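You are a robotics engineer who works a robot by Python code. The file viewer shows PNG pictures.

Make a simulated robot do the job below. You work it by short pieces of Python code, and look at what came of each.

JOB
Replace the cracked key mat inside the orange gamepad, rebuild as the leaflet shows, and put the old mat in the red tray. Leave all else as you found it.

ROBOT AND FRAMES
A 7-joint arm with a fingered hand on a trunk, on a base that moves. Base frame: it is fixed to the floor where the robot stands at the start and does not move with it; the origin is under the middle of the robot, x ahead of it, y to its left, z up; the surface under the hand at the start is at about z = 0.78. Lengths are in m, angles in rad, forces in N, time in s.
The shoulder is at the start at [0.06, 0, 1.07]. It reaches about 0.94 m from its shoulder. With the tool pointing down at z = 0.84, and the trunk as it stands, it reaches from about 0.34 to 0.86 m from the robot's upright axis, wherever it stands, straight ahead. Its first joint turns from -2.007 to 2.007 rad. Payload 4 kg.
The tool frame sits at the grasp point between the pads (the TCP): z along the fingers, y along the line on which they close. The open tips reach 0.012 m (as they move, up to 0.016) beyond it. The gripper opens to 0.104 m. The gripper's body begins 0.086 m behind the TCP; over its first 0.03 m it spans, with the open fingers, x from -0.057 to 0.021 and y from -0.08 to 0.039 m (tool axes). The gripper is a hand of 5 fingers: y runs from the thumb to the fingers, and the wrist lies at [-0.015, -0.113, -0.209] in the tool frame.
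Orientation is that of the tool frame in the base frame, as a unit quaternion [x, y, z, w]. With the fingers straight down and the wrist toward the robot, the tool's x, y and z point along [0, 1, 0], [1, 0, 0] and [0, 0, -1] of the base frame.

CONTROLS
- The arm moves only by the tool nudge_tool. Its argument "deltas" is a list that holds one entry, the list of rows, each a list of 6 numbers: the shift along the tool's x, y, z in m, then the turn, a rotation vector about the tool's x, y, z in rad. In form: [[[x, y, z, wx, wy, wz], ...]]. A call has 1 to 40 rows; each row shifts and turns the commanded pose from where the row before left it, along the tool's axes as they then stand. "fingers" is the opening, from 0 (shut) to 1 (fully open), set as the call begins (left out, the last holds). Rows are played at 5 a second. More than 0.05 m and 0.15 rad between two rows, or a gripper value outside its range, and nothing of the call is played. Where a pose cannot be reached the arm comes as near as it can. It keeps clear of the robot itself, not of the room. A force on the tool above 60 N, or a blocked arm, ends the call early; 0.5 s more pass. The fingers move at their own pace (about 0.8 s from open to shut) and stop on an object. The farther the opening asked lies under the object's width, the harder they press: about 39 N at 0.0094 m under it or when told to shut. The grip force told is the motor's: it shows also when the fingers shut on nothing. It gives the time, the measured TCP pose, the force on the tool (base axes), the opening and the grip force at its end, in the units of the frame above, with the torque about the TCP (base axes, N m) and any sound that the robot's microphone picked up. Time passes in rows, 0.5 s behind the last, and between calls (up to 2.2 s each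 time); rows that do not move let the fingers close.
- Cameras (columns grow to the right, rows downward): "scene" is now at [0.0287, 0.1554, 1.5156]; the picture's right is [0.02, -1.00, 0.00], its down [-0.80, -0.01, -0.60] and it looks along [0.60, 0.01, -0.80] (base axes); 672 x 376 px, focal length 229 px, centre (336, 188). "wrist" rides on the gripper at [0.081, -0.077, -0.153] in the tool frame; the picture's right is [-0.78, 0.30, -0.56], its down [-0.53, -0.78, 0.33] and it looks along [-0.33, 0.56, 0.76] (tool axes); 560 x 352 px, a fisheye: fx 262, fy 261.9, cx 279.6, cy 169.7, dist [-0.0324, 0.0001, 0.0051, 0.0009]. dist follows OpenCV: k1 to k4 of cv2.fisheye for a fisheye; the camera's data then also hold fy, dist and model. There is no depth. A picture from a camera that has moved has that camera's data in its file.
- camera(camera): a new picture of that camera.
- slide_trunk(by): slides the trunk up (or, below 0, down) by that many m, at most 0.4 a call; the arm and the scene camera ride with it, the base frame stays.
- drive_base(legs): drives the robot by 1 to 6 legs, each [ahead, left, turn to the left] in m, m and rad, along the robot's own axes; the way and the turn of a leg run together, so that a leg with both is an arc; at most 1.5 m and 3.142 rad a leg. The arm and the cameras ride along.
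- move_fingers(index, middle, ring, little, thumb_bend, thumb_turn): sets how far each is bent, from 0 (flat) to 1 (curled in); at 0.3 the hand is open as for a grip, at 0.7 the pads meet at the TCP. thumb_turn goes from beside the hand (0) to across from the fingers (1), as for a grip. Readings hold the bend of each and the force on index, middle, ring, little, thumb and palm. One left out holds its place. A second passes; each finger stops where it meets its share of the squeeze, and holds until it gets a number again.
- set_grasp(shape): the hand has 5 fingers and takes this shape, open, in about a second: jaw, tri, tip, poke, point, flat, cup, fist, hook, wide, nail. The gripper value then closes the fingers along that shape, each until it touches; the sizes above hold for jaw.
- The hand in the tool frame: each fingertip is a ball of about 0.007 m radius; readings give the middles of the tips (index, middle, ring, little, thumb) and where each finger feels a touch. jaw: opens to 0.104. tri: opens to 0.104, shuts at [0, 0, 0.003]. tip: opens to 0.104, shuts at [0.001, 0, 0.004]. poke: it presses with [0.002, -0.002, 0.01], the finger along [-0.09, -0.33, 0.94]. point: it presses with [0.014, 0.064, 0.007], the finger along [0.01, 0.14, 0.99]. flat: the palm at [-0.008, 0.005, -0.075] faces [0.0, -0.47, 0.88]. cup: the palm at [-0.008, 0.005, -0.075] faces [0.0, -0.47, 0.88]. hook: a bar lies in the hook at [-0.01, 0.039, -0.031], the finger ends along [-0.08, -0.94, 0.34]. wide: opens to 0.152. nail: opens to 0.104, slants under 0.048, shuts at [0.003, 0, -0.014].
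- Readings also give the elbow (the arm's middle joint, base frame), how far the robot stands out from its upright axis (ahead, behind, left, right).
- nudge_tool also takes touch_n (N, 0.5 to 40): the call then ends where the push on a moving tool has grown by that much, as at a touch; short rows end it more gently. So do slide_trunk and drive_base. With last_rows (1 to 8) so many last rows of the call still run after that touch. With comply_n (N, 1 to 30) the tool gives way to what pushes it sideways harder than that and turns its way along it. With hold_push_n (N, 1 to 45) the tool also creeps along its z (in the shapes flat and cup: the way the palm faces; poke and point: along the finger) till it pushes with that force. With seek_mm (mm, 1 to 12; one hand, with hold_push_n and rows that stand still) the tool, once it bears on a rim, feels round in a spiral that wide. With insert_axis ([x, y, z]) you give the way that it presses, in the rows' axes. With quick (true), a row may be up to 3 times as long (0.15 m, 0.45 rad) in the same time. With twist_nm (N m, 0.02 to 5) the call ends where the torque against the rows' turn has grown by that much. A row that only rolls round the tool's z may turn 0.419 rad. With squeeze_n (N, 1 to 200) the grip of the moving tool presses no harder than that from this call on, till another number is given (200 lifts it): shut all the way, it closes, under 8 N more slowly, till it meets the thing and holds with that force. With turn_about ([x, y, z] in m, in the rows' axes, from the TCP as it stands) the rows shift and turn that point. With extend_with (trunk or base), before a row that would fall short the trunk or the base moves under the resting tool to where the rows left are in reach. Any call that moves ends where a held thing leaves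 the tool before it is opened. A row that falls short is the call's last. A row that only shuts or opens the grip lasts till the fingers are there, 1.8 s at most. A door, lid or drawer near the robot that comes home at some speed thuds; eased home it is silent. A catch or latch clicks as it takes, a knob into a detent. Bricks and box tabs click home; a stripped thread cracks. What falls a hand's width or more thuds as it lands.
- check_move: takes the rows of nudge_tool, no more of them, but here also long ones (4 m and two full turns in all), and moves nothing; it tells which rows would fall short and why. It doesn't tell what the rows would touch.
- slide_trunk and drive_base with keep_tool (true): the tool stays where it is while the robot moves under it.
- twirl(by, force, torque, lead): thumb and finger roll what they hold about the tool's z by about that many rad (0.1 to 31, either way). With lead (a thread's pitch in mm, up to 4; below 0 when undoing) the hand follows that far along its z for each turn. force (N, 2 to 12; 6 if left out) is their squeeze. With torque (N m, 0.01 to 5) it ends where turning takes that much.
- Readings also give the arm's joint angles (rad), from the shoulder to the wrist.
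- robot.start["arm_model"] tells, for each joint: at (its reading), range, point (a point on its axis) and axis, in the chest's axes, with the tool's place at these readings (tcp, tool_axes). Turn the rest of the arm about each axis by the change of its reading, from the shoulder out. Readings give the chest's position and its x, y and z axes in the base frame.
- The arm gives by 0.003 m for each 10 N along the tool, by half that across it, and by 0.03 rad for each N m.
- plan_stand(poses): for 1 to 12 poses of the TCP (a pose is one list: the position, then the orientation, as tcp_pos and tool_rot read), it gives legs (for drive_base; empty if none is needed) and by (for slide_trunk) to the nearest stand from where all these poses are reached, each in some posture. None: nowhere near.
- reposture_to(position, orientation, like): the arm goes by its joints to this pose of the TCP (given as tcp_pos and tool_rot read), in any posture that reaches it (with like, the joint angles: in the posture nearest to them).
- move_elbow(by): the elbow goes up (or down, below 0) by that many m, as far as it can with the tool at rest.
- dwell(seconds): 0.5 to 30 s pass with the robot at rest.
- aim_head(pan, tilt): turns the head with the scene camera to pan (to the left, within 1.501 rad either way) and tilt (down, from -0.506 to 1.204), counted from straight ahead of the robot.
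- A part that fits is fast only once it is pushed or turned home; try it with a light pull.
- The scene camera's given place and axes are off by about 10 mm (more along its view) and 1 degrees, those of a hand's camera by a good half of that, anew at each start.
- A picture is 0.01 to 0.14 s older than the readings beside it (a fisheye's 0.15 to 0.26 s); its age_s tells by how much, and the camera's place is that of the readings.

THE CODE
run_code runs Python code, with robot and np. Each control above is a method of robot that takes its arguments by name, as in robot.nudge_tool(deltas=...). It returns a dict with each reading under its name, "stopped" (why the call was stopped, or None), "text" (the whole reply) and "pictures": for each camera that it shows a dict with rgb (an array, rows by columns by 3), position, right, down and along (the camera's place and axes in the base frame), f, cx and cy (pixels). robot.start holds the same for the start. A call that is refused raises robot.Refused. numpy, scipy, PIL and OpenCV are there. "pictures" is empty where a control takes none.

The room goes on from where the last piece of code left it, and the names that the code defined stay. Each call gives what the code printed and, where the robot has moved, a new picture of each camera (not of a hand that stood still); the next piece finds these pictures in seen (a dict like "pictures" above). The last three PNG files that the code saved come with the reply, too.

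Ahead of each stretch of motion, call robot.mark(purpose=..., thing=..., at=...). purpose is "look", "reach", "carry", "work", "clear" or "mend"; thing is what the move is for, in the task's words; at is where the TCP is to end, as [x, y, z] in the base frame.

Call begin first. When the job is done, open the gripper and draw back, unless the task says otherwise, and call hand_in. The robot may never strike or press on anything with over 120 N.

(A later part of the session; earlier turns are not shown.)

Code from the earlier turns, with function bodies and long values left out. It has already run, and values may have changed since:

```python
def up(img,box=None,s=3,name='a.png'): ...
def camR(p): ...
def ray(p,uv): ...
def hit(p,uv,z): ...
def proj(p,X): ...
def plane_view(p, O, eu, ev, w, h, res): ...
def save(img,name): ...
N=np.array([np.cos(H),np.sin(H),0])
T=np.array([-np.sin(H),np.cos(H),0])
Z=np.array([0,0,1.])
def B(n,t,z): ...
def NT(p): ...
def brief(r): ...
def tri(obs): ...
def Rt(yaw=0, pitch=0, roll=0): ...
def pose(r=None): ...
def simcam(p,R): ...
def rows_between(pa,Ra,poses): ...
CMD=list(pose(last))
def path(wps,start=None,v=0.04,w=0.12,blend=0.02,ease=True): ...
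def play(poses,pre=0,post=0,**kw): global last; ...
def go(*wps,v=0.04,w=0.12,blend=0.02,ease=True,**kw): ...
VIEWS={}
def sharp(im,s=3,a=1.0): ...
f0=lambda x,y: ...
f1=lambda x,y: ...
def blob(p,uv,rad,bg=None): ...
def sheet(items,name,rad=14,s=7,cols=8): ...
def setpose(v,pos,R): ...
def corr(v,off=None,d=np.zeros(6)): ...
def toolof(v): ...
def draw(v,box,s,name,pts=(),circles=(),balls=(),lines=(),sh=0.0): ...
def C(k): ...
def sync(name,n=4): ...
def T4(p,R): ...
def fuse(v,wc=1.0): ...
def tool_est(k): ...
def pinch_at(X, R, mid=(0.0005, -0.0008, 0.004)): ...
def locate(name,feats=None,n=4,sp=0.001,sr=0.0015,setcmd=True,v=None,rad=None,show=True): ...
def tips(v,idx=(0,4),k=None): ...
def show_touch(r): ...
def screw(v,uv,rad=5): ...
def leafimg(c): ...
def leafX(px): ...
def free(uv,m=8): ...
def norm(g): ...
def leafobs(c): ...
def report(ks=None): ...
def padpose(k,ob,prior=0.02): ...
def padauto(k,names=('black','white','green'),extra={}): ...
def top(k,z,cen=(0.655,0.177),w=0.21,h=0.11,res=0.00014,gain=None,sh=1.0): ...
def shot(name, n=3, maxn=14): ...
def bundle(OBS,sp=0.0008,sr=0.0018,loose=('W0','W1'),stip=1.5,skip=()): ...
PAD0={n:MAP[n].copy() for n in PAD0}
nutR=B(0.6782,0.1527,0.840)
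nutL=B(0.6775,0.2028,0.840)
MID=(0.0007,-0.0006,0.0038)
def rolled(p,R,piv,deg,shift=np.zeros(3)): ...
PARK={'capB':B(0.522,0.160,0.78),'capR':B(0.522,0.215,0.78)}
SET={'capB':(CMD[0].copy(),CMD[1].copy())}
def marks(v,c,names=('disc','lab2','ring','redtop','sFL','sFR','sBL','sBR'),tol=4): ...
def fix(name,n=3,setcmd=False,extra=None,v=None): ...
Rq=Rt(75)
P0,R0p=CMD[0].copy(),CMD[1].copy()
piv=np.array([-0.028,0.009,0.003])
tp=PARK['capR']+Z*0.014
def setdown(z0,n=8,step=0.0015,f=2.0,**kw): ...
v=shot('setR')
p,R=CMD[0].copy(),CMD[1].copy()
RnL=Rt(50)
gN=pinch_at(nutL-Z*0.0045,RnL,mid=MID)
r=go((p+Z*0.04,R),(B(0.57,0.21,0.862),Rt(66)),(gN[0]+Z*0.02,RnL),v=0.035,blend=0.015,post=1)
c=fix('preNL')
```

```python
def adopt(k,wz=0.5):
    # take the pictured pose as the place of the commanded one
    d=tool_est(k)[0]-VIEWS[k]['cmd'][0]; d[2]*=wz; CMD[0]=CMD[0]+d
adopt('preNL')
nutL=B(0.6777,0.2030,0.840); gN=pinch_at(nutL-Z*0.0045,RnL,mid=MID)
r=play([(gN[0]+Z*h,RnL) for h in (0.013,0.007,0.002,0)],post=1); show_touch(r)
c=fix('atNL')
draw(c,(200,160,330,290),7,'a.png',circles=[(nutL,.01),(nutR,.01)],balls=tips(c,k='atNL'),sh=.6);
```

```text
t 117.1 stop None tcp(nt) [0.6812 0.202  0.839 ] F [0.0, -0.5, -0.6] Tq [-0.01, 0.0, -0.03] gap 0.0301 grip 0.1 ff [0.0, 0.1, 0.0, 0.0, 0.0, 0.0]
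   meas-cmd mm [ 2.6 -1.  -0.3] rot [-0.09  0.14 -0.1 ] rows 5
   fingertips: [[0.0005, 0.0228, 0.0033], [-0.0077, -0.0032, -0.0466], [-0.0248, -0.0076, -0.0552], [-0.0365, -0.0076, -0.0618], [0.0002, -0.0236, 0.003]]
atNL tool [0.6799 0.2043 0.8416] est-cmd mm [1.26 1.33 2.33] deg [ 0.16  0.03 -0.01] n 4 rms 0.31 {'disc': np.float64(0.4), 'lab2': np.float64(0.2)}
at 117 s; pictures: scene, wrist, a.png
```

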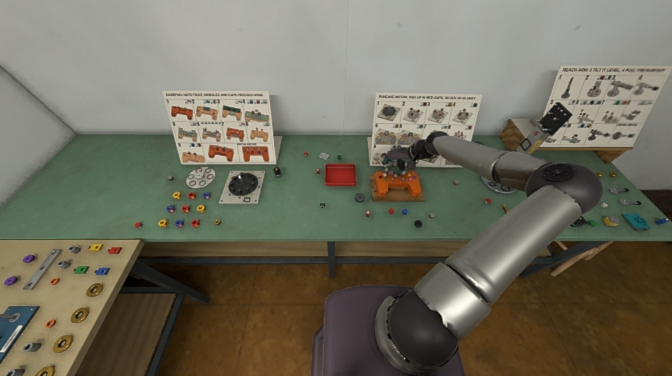

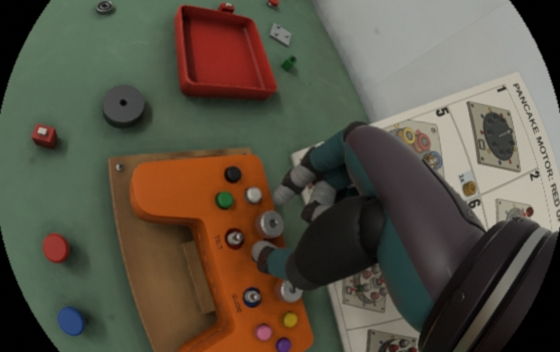

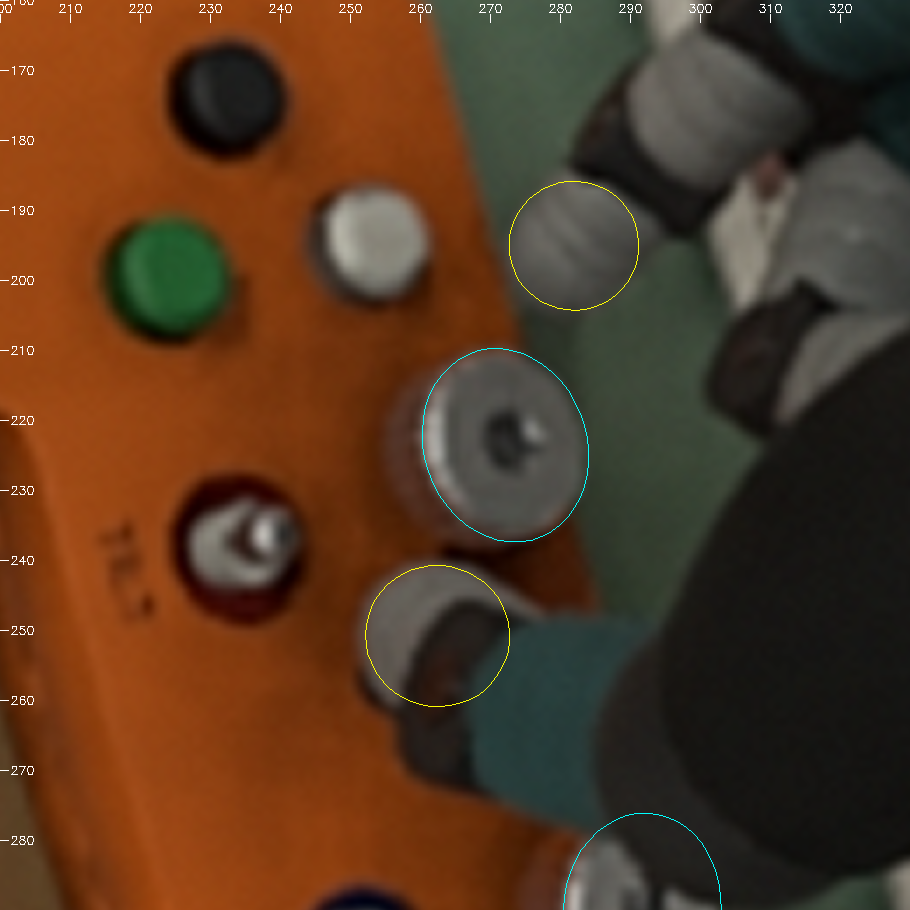

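```python
print(VIEWS['atNL']['age_s'])
r=play([(CMD[0]+B(-0.0022,-0.0007,-0.0005),RnL)])
robot.mark(purpose='work',thing='left thumb nut',at=list(CMD[0]))
r=robot.twirl(by=-6.28,force=7,lead=-1.0); last=r; print(r['text'])
v=shot('tw1'); up(v['rgb'],(200,150,350,300),6,'a.png')
```

```text
0.204
t 117.6 stop None tcp(nt) [0.6771 0.2002 0.839 ] F [-0.3, 0.4, 0.1] Tq [0.0, -0.03, 0.01] gap 0.0301 grip 0.0 ff [0.0, 0.0, 0.0, 0.0, 0.0, 0.0]
   meas-cmd mm [ 0.7 -2.1  0.2] rot [-0.09  0.14 -0.1 ] rows 1
time: 157.1
tcp_pos: [0.6053, 0.3617, 0.8435]
tool_rot: [0.219, 0.976, 0.004, -0.003]
wrist_force: [0.0, 0.6, 0.0]
mean force: [-0.22, 1.28, -0.03]
wrist_torque: [0.0, 0.01, 0.02]
finger_gap: 0.0179
grip_force: 0.0
shape: tip
bend: [0.62, 1.0, 1.0, 1.0, 0.63, 1.0]
finger forces: [0.6, 0.0, 0.1, 0.1, 0.1, 0.1]
fingertips: [[0.0002, 0.0162, 0.0044], [-0.0079, -0.0038, -0.0577], [-0.0252, -0.0049, -0.0641], [-0.0367, -0.0055, -0.0696], [-0.0006, -0.0145, 0.0035]]
touch: [[0.0012, 0.0099, 0.0032], -, -, -, -]
joint angles: [0.881, 1.121, 0.916, 1.447, -0.283, 0.621, -1.107]
elbow: [0.2974, 0.1126, 1.2225]
trunk travel left (down, up): [-0.65, 0.34]
robot x, y, heading: [-0.0103, 0.2805, 0.245]
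stands out: [0.681, 0.276, 0.276, 0.321]
chest position: [-0.0093, 0.2806, 1.0696]
chest axes: [[0.9698, 0.244, -0.0017], [-0.244, 0.9698, 0.0003], [0.0018, 0.0001, 1.0]]
head pan, tilt: [0.017, 0.92]
fingers rolled: -6.283
strokes: 4
at 157 s; pictures: scene, wrist, a.png
```

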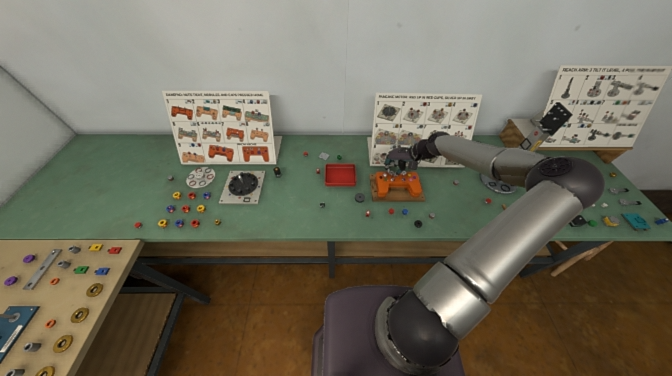

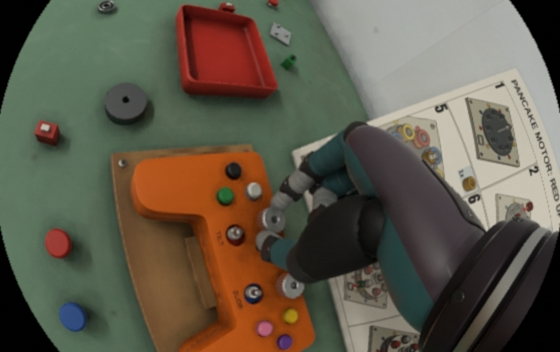

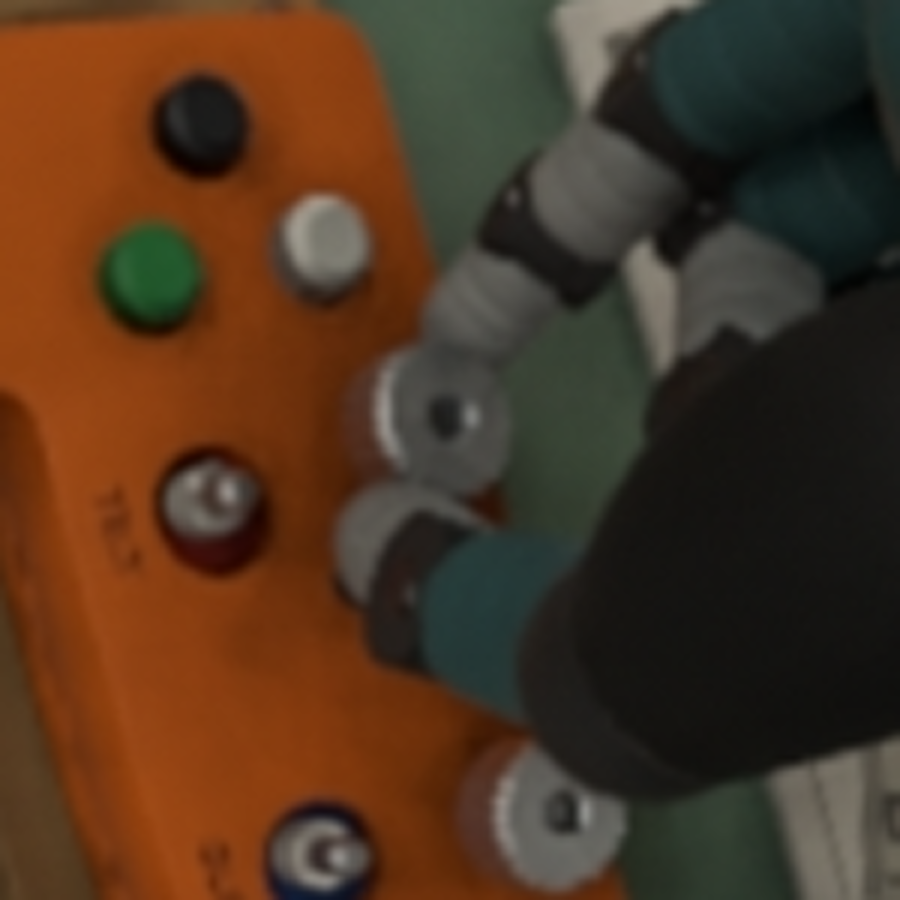

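```python
CMD[0],_=pose(last); v=VIEWS['tw1']; v['cmd']=pose(last); fuse(v,0.0)
c=fix('tw1',v=v)
for z in (0.840,0.842,0.844,0.846): print(z,NT(hit(c,(274.3,219.2),z)))
print('nutR',NT(hit(c,(293.7,285.3),0.840)))
draw(c,(200,160,330,310),7,'a.png',circles=[(nutL,.01),(nutR,.01)],balls=tips(c,k='tw1'),sh=.6);
save(np.vstack([top('atNL',0.826,cen=(0.66,0.177),h=0.09,gain=.7),top('tw1',0.826,cen=(0.66,0.177),h=0.09,gain=.7)]),'b.png')
```

```text
tw1 tool [0.6779 0.2    0.8423] est-cmd mm [ 0.9   2.64 -1.19] deg [ 0.08  0.06 -0.09] n 2 rms 0.16 {'disc': np.float64(0.1), 'lab2': np.float64(0.2)}
0.84 [0.6787 0.2013 0.84  ]
0.842 [0.6773 0.2012 0.842 ]
0.844 [0.6759 0.2011 0.844 ]
0.846 [0.6745 0.201  0.846 ]
nutR [0.6788 0.1507 0.84  ]
at 157 s; pictures: a.png, b.png
```

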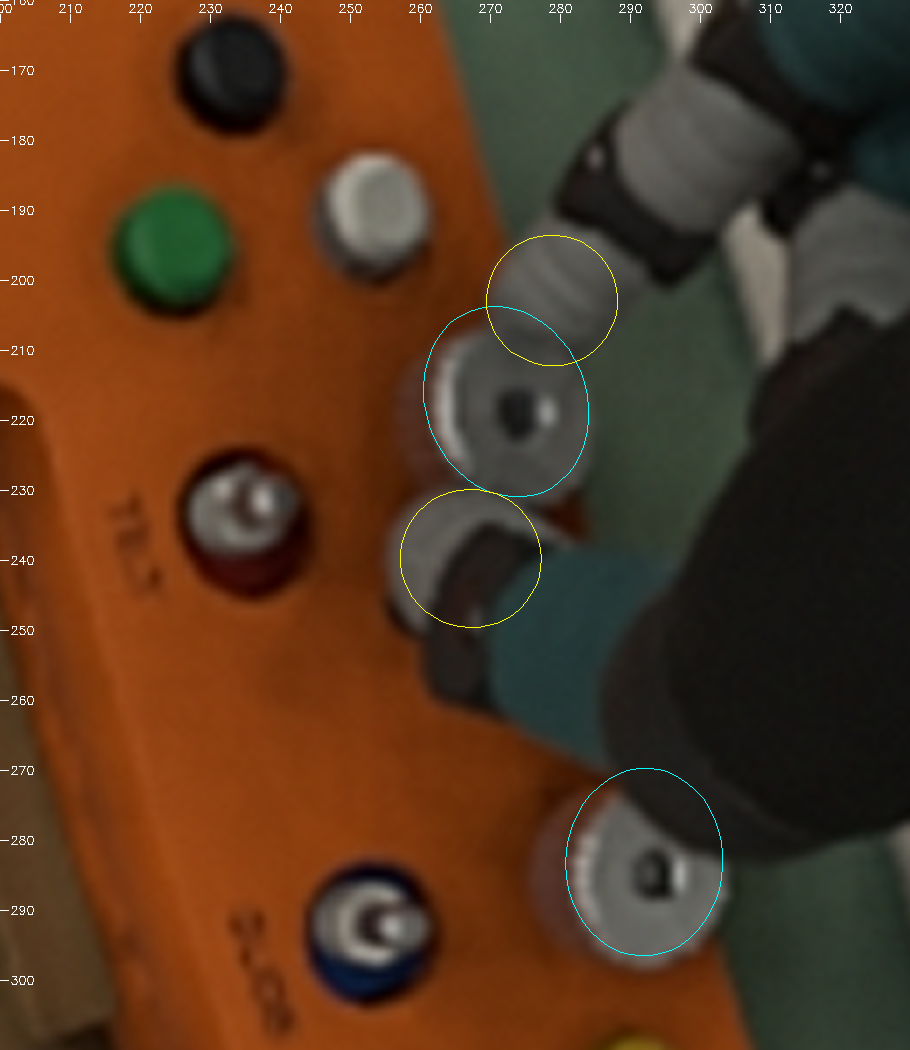

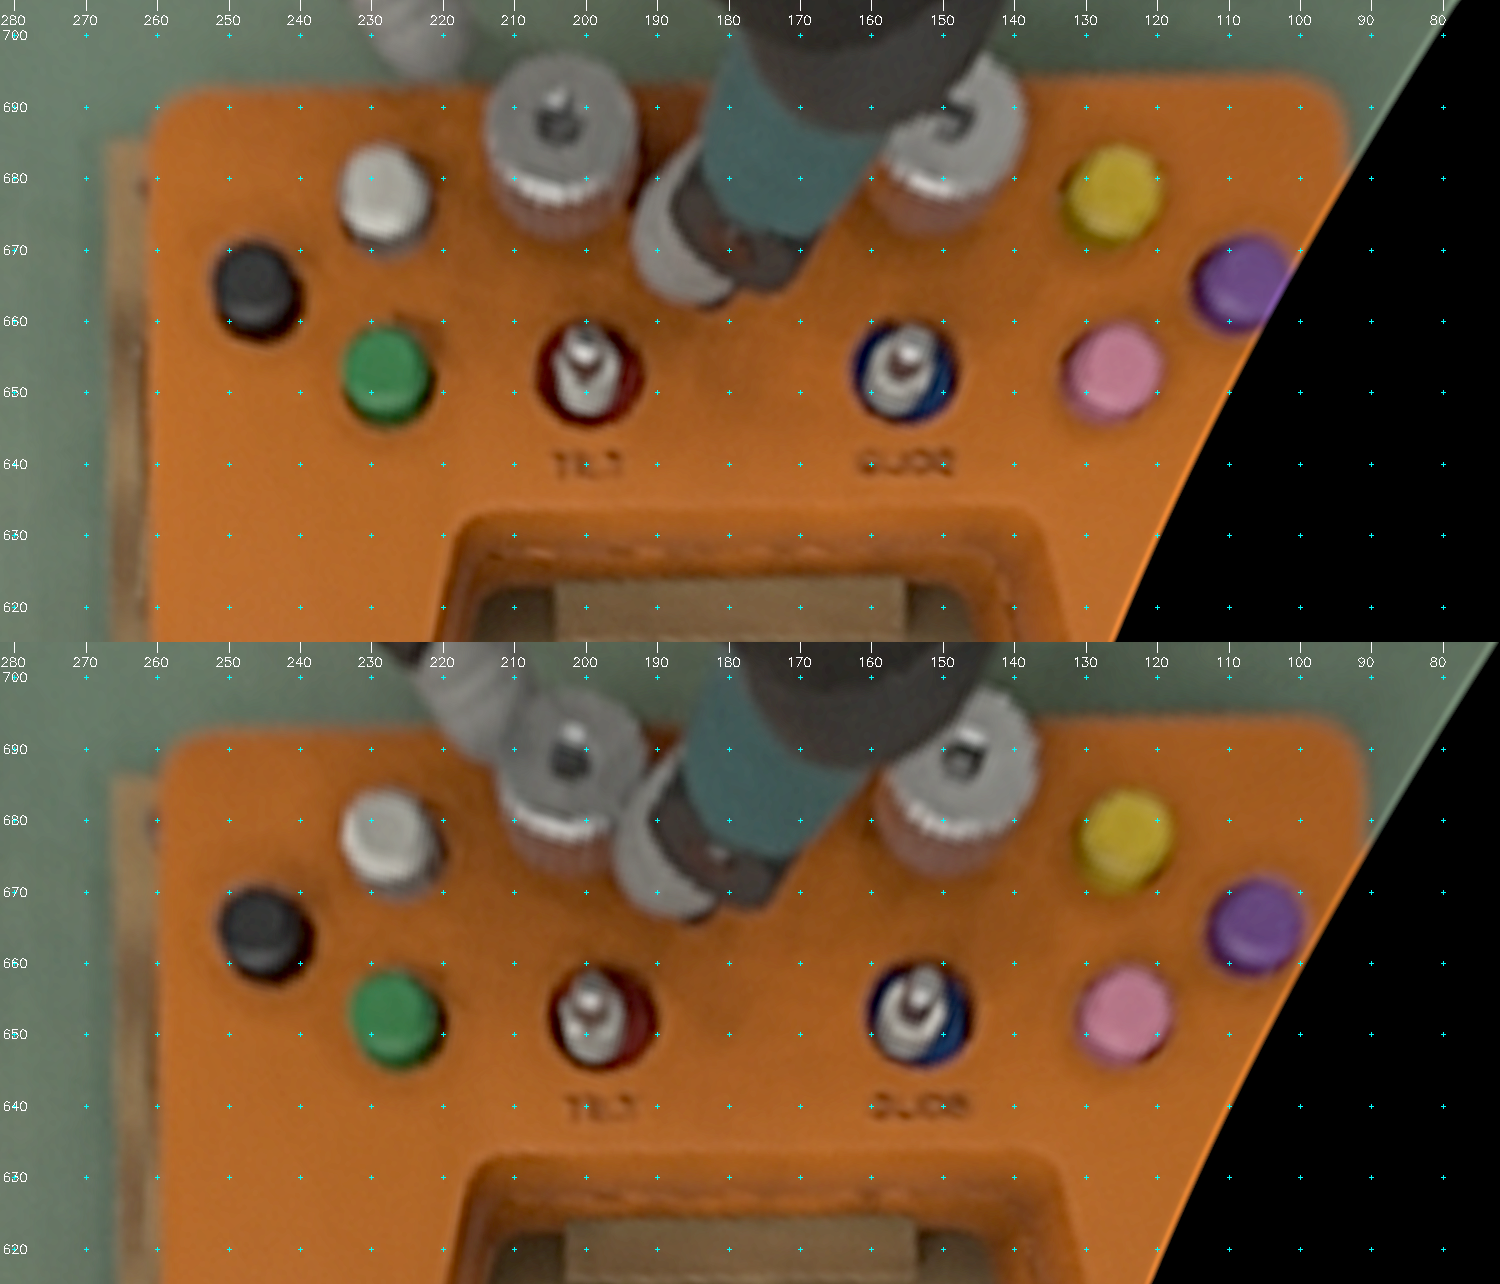

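```python
CMD[0],CMD[1]=pose(last)[0],RnL
r=play([(CMD[0]+B(0.0003,0.0008,-0.002),RnL)])
r=robot.twirl(by=-12.56,force=6,lead=-1.25); last=r; brief(r); show_touch(r); print([l for l in r['text'].split('\n')][-4:])
CMD[0]=pose(last)[0]
v=shot('tw2'); v['cmd']=pose(last); fuse(v,0.0); c=fix('tw2',v=v)
draw(c,(200,160,330,310),7,'a.png',circles=[(nutL,.01),(nutR,.01)],balls=tips(c,k='tw2'),sh=.6);
```

```text
t 157.9 stop None tcp(nt) [0.6776 0.2002 0.8384] F [0.8, 0.8, 0.8] Tq [0.03, 0.0, 0.03] gap 0.0198 grip 1.7 ff [0.7, 0.0, 0.0, 0.0, 0.4, 0.0]
   meas-cmd mm [ 0.3  2.  -3.1] rot [-0.37  0.44 -0.1 ] rows 1
   > touch: [[0.001, 0.0105, 0.0033], -, -, -, [-0.0002, -0.008, 0.003]]
t 226.9 stop None tcp(nt) [0.6774 0.2023 0.847 ] F [0.3, -0.3, 0.8] Tq [0.0, -0.01, 0.01] gap 0.0439 grip 0.2 ff [0.0, 0.1, 0.0, 0.0, 0.0, 0.0]
   fingertips: [[-0.0011, 0.0292, 0.004], [-0.0093, -0.0039, -0.0474], [-0.0249, -0.0067, -0.0569], [-0.0377, -0.0087, -0.0623], [0.0004, -0.0302, 0.0034]]
['head pan, tilt: [0.017, 0.92]', 'heard: snap', 'fingers rolled: -11.345', 'strokes: 5']
tw2 tool [0.676  0.2038 0.8478] est-cmd mm [-1.4   1.57  0.82] deg [0.1  0.09 0.1 ] n 4 rms 0.40 {'lab2': np.float64(0.4), 'ring': np.float64(0.2), 'sFR': np.float64(0.6), 'sBR': np.float64(0.4)}
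at 227 s; pictures: scene, wrist, a.png
```

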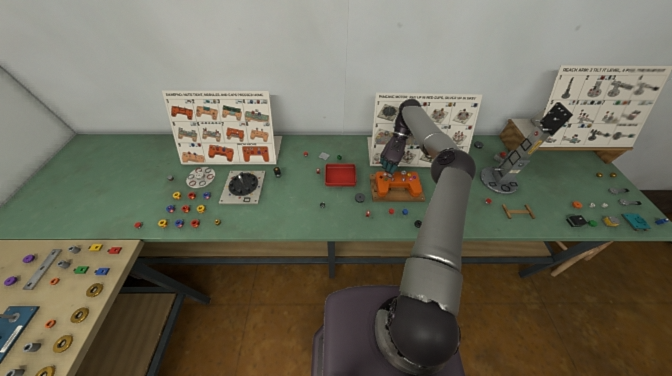

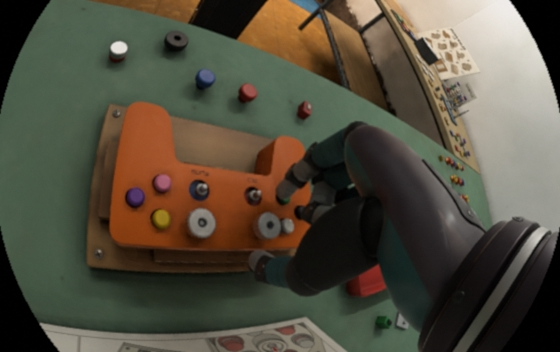

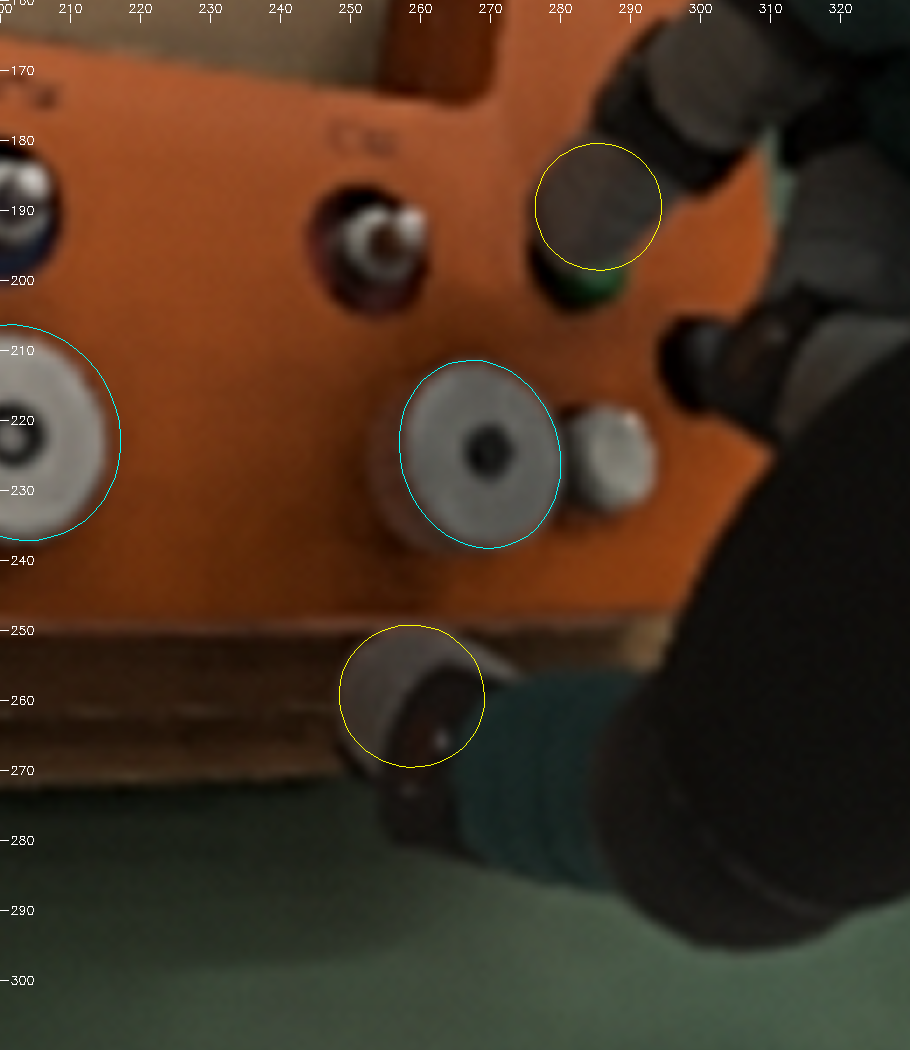

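```python
print(last['text'])
p,R=pose(last); y=R[:,1]; print('yaw',np.degrees(np.arctan2(y@T,y@N)),NT(R[:,2]),NT(last['elbow']))
up(VIEWS['tw2']['rgb'],(60,10,400,350),4.5,'a.png')
save(top('tw2',0.826,cen=(0.645,0.177),h=0.13,gain=.7),'b.png')
up(seen['scene']['rgb'],(300,80,520,250),6,'c.png')
```

```text
time: 226.9
tcp_pos: [0.6045, 0.3666, 0.847]
tool_rot: [-0.631, 0.776, 0.006, 0.002]
wrist_force: [0.3, -0.3, 0.8]
mean force: [-0.39, 0.21, 2.58]
wrist_torque: [0.0, -0.01, 0.01]
finger_gap: 0.0439
grip_force: 0.2
shape: tip
bend: [0.53, 0.93, 0.95, 0.96, 0.52, 1.0]
finger forces: [0.0, 0.1, 0.0, 0.0, 0.0, 0.0]
fingertips: [[-0.0011, 0.0292, 0.004], [-0.0093, -0.0039, -0.0474], [-0.0249, -0.0067, -0.0569], [-0.0377, -0.0087, -0.0623], [0.0004, -0.0302, 0.0034]]
joint angles: [0.375, 1.419, 0.916, 0.553, -0.59, 1.944, -2.601]
elbow: [0.3899, 0.2501, 1.1207]
trunk travel left (down, up): [-0.65, 0.34]
robot x, y, heading: [-0.0103, 0.2806, 0.245]
stands out: [0.781, 0.276, 0.276, 0.276]
chest position: [-0.0093, 0.2792, 1.0701]
chest axes: [[0.9697, 0.2441, -0.0023], [-0.2441, 0.9697, -0.0001], [0.0022, 0.0006, 1.0]]
head pan, tilt: [0.017, 0.92]
heard: snap
fingers rolled: -11.345
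strokes: 5
yaw 153.62382920461482 [-0.0013  0.0126 -0.9999] [0.4404 0.1437 1.1207]
at 227 s; pictures: a.png, b.png, c.png
```

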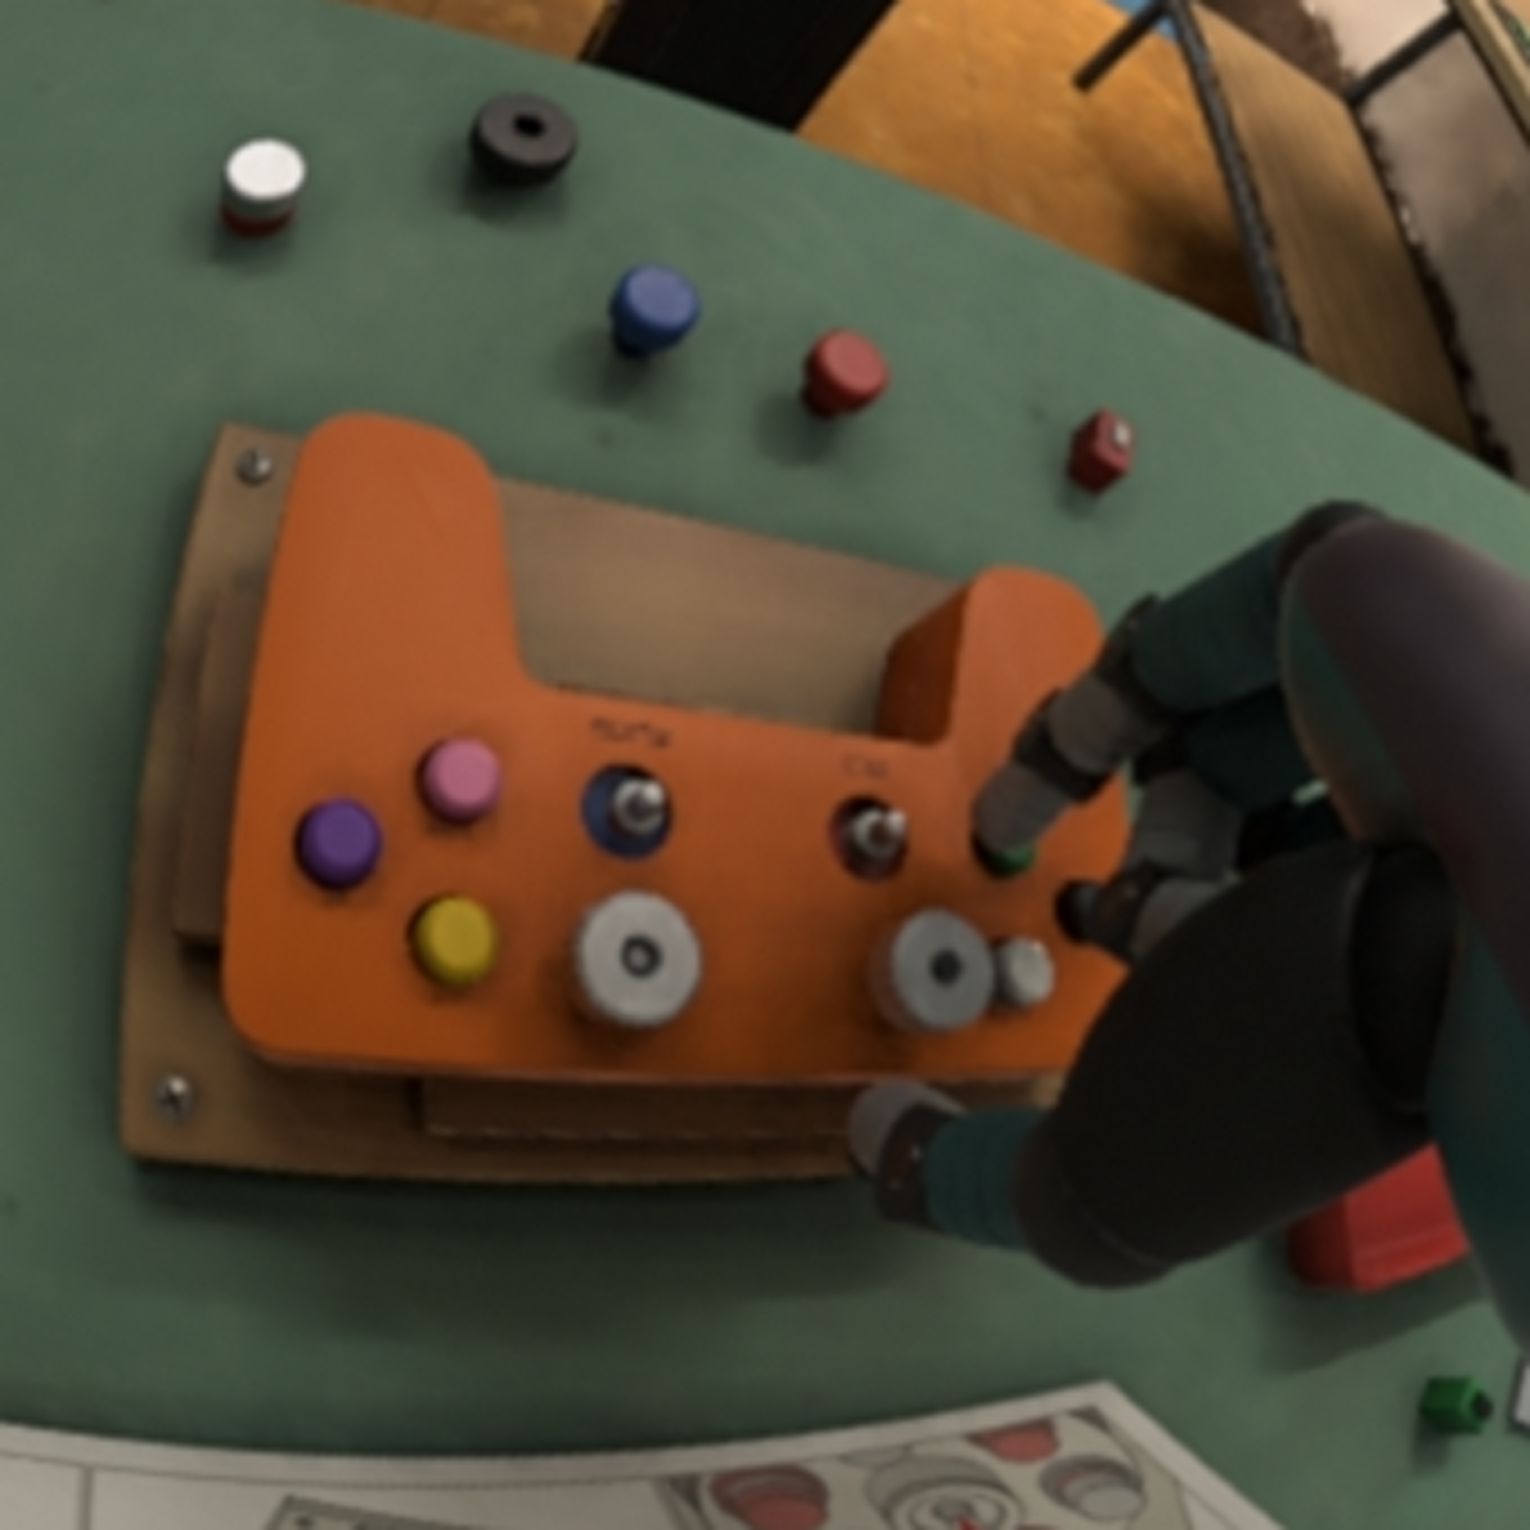

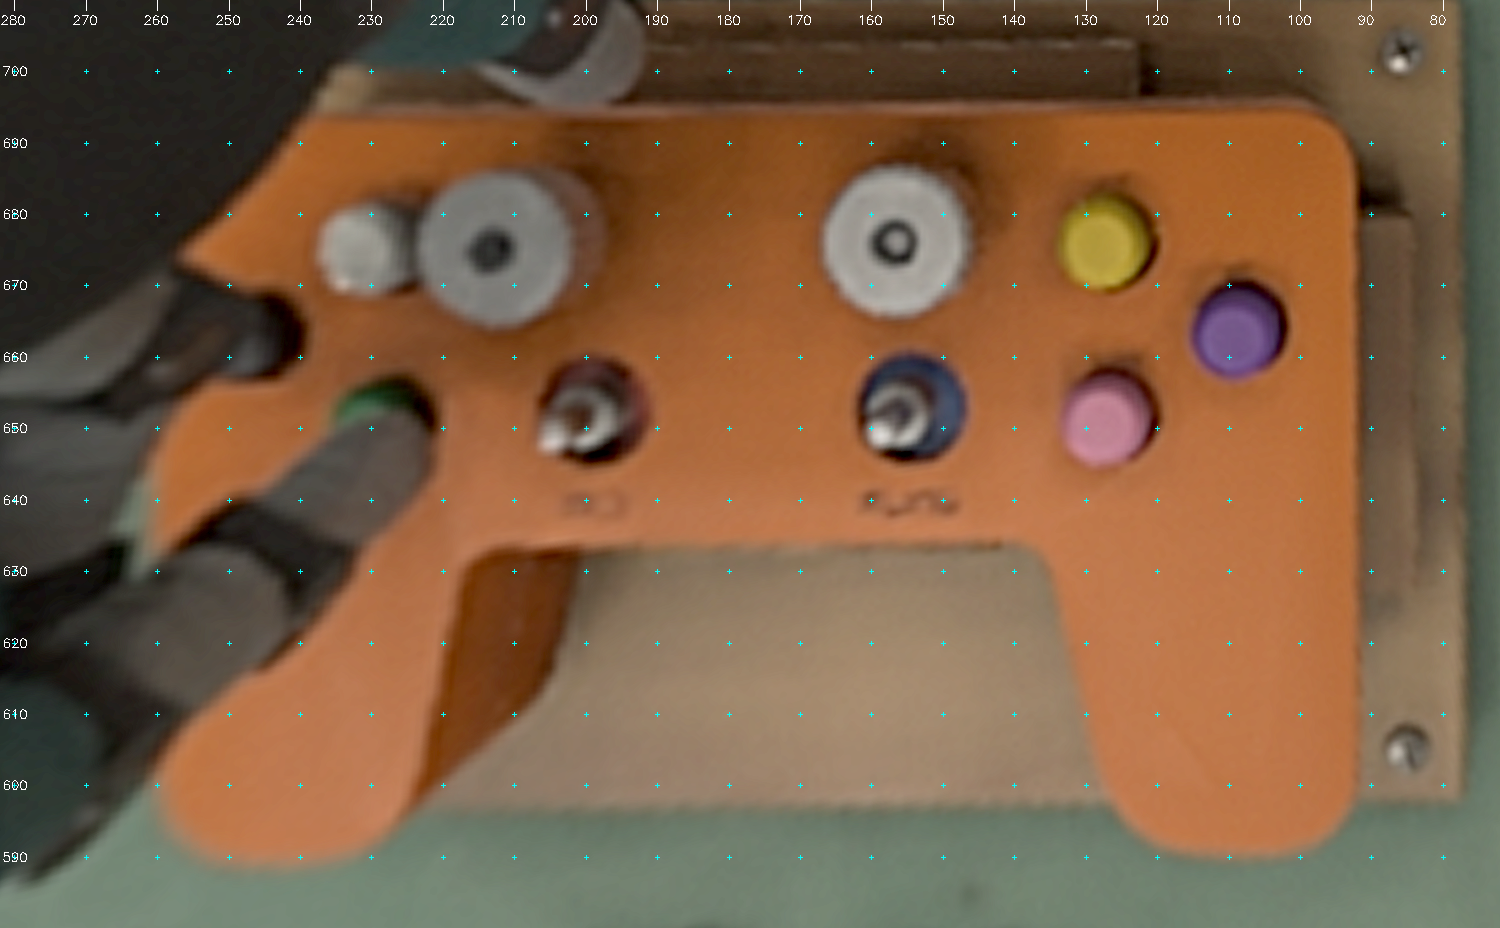

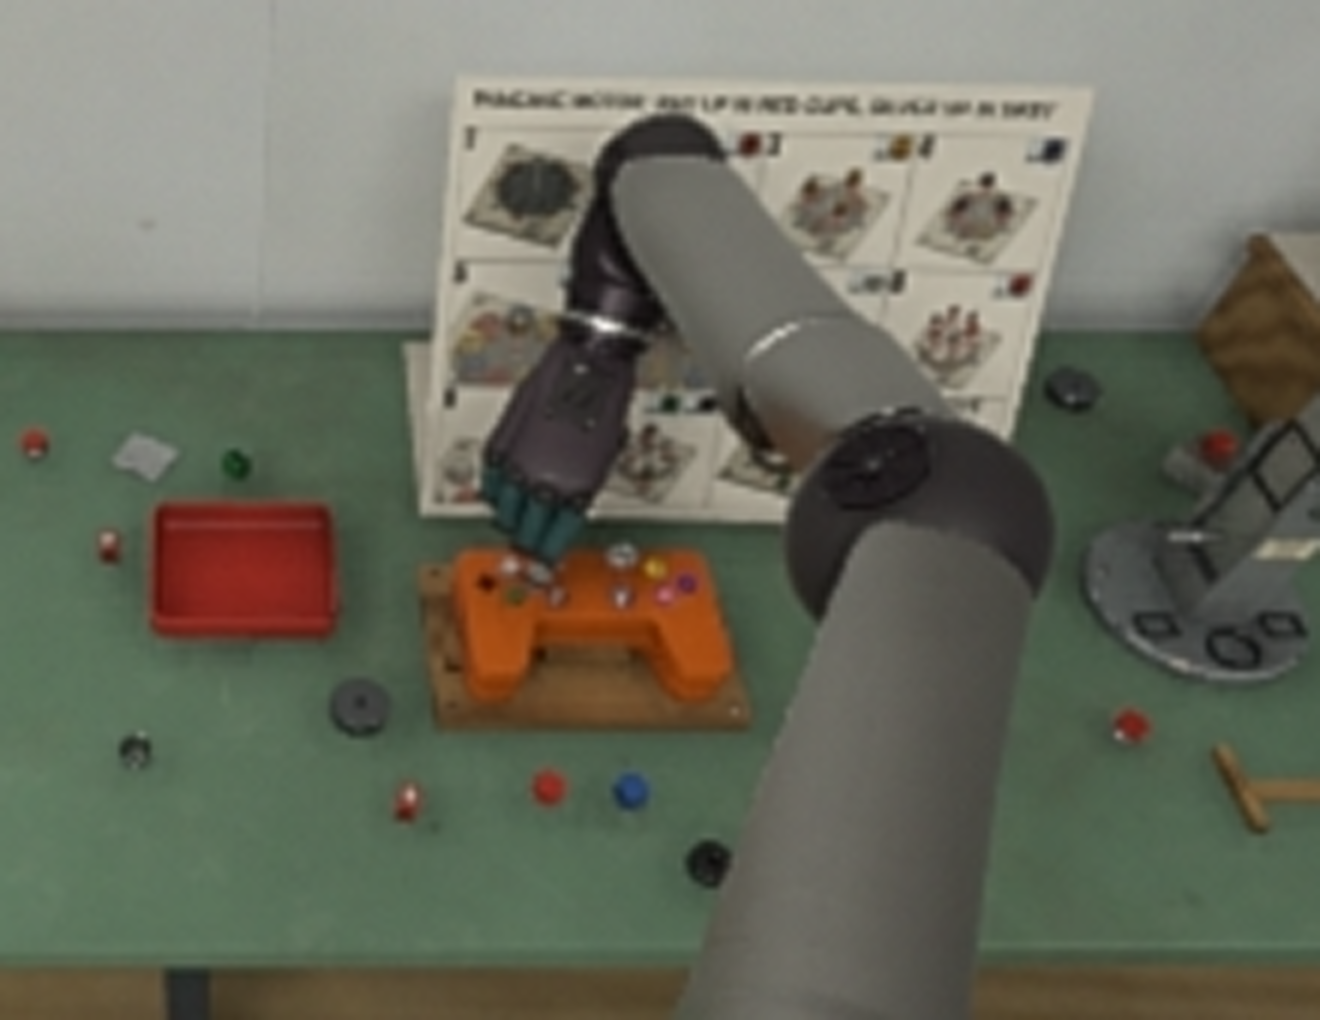

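```python
v=VIEWS['tw2']
pm,Rm_=toolof(v); CMD[0],CMD[1]=pm.copy(),Rm_.copy()
tgt=[(pm+Z*0.014,Rt(153.6))]+[(pm+Z*0.014,Rt(a)) for a in np.arange(140,-150,-20)]
print(robot.check_move(deltas=[rows_between(pm,Rm_,tgt)])['text'])
print([round(float(a)) for a in np.arange(140,-150,-20)])
# current places from this view and the one before
c=C('tw2')
print('nutR',NT(hit(c,(202,222.7),0.840)))
X,e_=tri([(c,(269.5,224.6)),(C('tw1'),(274.3,219.2))]);print(NT(X),e_)
for z in (0.841,0.842,0.843,0.844): print(NT(hit(c,(269.5,224.6),z)))
```

```text
every row is in reach
fingertips at the last pose, as now bent (base frame): [[0.587, 0.342, 0.857], [0.599, 0.374, 0.908], [0.588, 0.386, 0.917], [0.579, 0.393, 0.923], [0.622, 0.39, 0.858]]
[140, 120, 100, 80, 60, 40, 20, 0, -20, -40, -60, -80, -100, -120, -140]
nutR [0.6789 0.1521 0.84  ]
[0.6777 0.2016 0.842 ] [array([-0.7, -0.4]), array([ 0.3, -0.7])]
[0.6778 0.2029 0.841 ]
[0.678  0.2023 0.842 ]
[0.6781 0.2016 0.843 ]
[0.6783 0.2009 0.844 ]
at 227 s; pictures: scene, wrist
```

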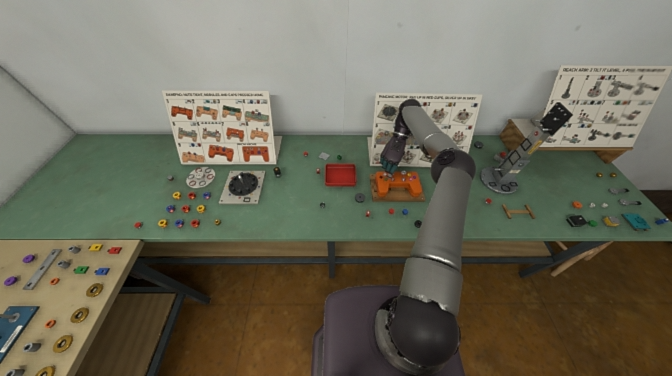

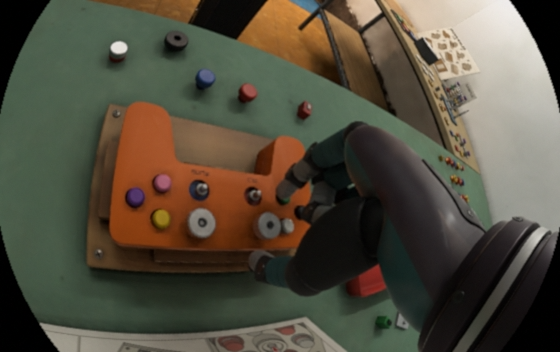

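```python
def yawof(R): y=R[:,1]; return np.degrees(np.arctan2(y@T,y@N))
def rollrows(p,a0,a1,step=0.35,ramp=True):
    n=int(np.ceil(abs(np.radians(a1-a0))/step)); wt=np.ones(n)
    if ramp and n>2: wt=np.r_[0.45,np.ones(n-1),0.55,0.2]
    s=np.cumsum(wt)/wt.sum(); return [(p,Rt(a0+(a1-a0)*x)) for x in s]
def play_rolls(pre,p,a0,a1,postposes,step=0.35,**kw):
    # rows that only roll are given as exact rolls
    global last
    rows=rows_between(CMD[0],CMD[1],pre) if pre else []
    rr=rollrows(p,a0,a1,step); prev=a0
    for _,R in rr:
        d=(yawof(R)-prev+180)%360-180; rows.append([0.,0.,0.,0.,0.,-float(np.radians(d))]); prev=yawof(R)
    rows+=rows_between(p,Rt(a1),postposes)
    r=robot.nudge_tool(deltas=[rows],**kw); last=r
    CMD[0],CMD[1]=(postposes[-1] if postposes else (p,Rt(a1)))
    if r['stopped']: CMD[0],CMD[1]=pose(r)[0],Rt(yawof(pose(r)[1]))
    brief(r); pm,Rm=pose(r); print('   meas-cmd',(NT(pm-CMD[0])*1000).round(1),'yaw %.1f'%yawof(Rm),[l for l in r['text'].split('\n') if l.startswith(('heard','mean force','touch'))])
    return r
nutL=B(0.678,0.2017,0.8425)
CMD[0]=(pose(last)[0]+toolof(VIEWS['tw2'])[0]+tool_est('tw2')[0])/3
pN=nutL-Z*0.004+Z*0.0038
robot.mark(purpose='work',thing='left thumb nut',at=list(pN))
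hi=pN+Z*0.013
r=play_rolls([(hi-Z*0.002,Rt(153.6)),(hi,Rt(153.6))],hi,153.6,-110,[(pN+Z*0.006,Rt(-110)),(pN+Z*0.001,Rt(-110)),(pN,Rt(-110))],fingers=0.28)
c=fix('atNL2')
draw(c,(200,160,330,290),7,'a.png',circles=[(nutL,.01),(nutR,.01)],balls=tips(c,k='atNL2'),sh=.6);
```

```text
t 232.4 stop None tcp(nt) [0.6772 0.2016 0.8418] F [0.6, -0.5, -0.7] Tq [-0.02, -0.01, -0.03] gap 0.0298 grip 0.1 ff [0.0, 0.0, 0.0, 0.1, 0.0, 0.1]
   meas-cmd [-0.8 -0.1 -0.5] yaw -109.8 []
atNL2 tool [0.6773 0.2022 0.8424] est-cmd mm [-0.68  0.53  0.13] deg [0.09 0.12 0.18] n 3 rms 0.12 {'lab2': np.float64(0.1), 'sBL': np.float64(0.1), 'sBR': np.float64(0.1)}
at 232 s; pictures: scene, wrist, a.png
```

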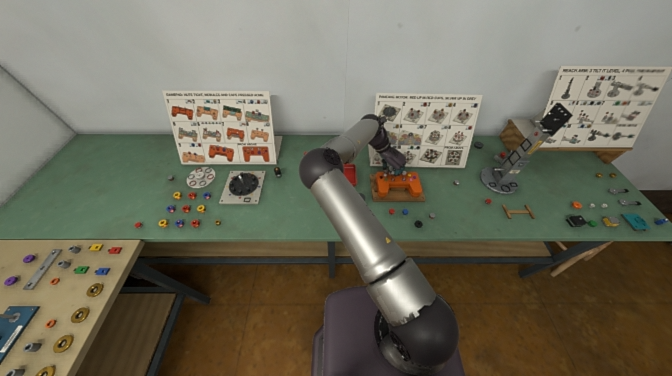

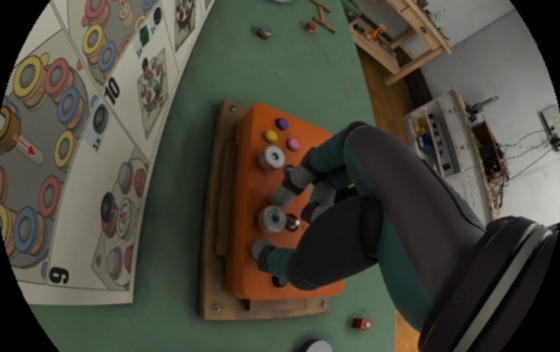

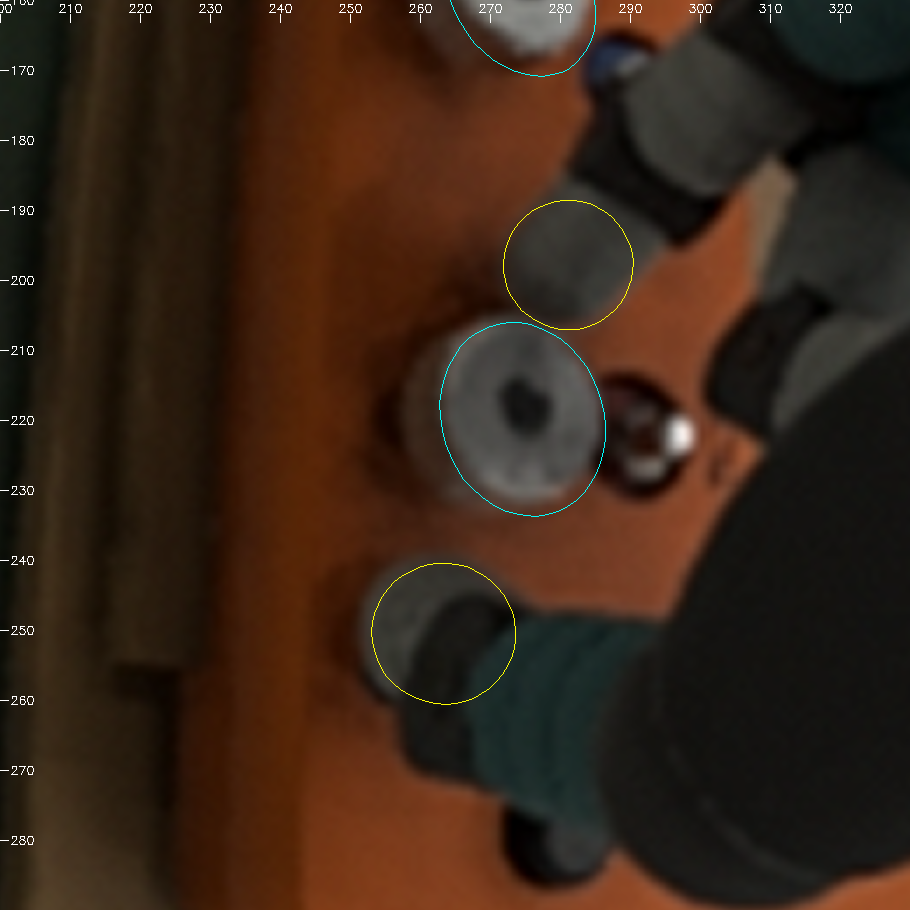

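```python
def stroke(p,a0,a1,dz,step=0.148,**kw):
    rr=rollrows(p,a0,a1,step); poses=[]
    for _,R in rr:
        f=((yawof(R)-a0)*np.sign(a1-a0)%360)/abs(a1-a0); poses.append((p+Z*dz*min(f,1),R))
    r=play(poses,**kw); print('   yaw',round(yawof(pose(r)[1]),1)); return r
r=play([],post=1,fingers=0.0,squeeze_n=6)
r=stroke(CMD[0].copy(),-110,130,0.0007); show_touch(r)
p=CMD[0].copy()
r=play([(p+Z*0.0015,CMD[1]),(p+Z*0.003,CMD[1])],post=2)
c=fix('s1')
draw(c,(200,160,330,290),7,'a.png',circles=[(nutL,.01),(nutR,.01)],balls=tips(c,k='s1'),sh=.6);
```

```text
t 234.1 stop None tcp(nt) [0.6768 0.2012 0.8415] F [-1.2, -1.6, 0.5] Tq [-0.03, -0.01, -0.02] gap 0.0172 grip 5.8 ff [5.7, 0.0, 0.0, 0.1, 4.2, 0.1]
   meas-cmd mm [-1.2 -0.5 -0.8] rot [ 0.1  -0.23 -0.23] rows 1
   > mean force: [-0.19, -0.59, -0.2]
   > touch: [[0.0015, 0.0088, 0.0039], -, -, -, [0.0006, -0.0092, 0.0019]]
t 240.9 stop None tcp(nt) [0.6788 0.1988 0.843 ] F [-1.5, 2.8, 0.7] Tq [0.0, -0.02, -0.03] gap 0.0143 grip 6.5 ff [5.3, 0.0, 0.0, 0.0, 3.0, 0.1]
   meas-cmd mm [ 0.8 -2.9 -0. ] rot [-0.25 -0.26 -0.01] rows 31
   > touch: [[0.0004, 0.0104, 0.004], -, -, -, [0.0002, -0.0084, 0.0026]]
   yaw 130.0
   fingertips: [[-0.0002, 0.0143, 0.0035], [-0.0091, -0.0029, -0.0557], [-0.0249, -0.0048, -0.0638], [-0.0361, -0.006, -0.0691], [-0.0006, -0.0144, 0.003]]
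   touch: [[0.0004, 0.0104, 0.004], -, -, -, [0.0002, -0.0084, 0.0026]]
t 241.9 stop None tcp(nt) [0.6789 0.1997 0.8425] F [0.5, 0.9, -1.9] Tq [-0.01, 0.02, -0.01] gap 0.0154 grip 5.8 ff [5.5, 0.1, 0.1, 0.0, 4.3, 0.0]
   meas-cmd mm [ 0.9 -2.  -3.5] rot [-0.31 -0.16  0.1 ] rows 4
   > mean force: [0.34, 2.09, -1.45]
   > touch: [[0.0002, 0.0094, 0.0039], -, -, -, [0.0, -0.0082, 0.003]]
s1 tool [0.6771 0.2025 0.8443] est-cmd mm [-0.91  0.85 -1.65] deg [ 0.22  0.08 -0.08] n 4 rms 0.42 {'lab2': np.float64(0.5), 'ring': np.float64(0.0), 'sFR': np.float64(0.4), 'sBR': np.float64(0.5)}
at 242 s; pictures: scene, wrist, a.png
```

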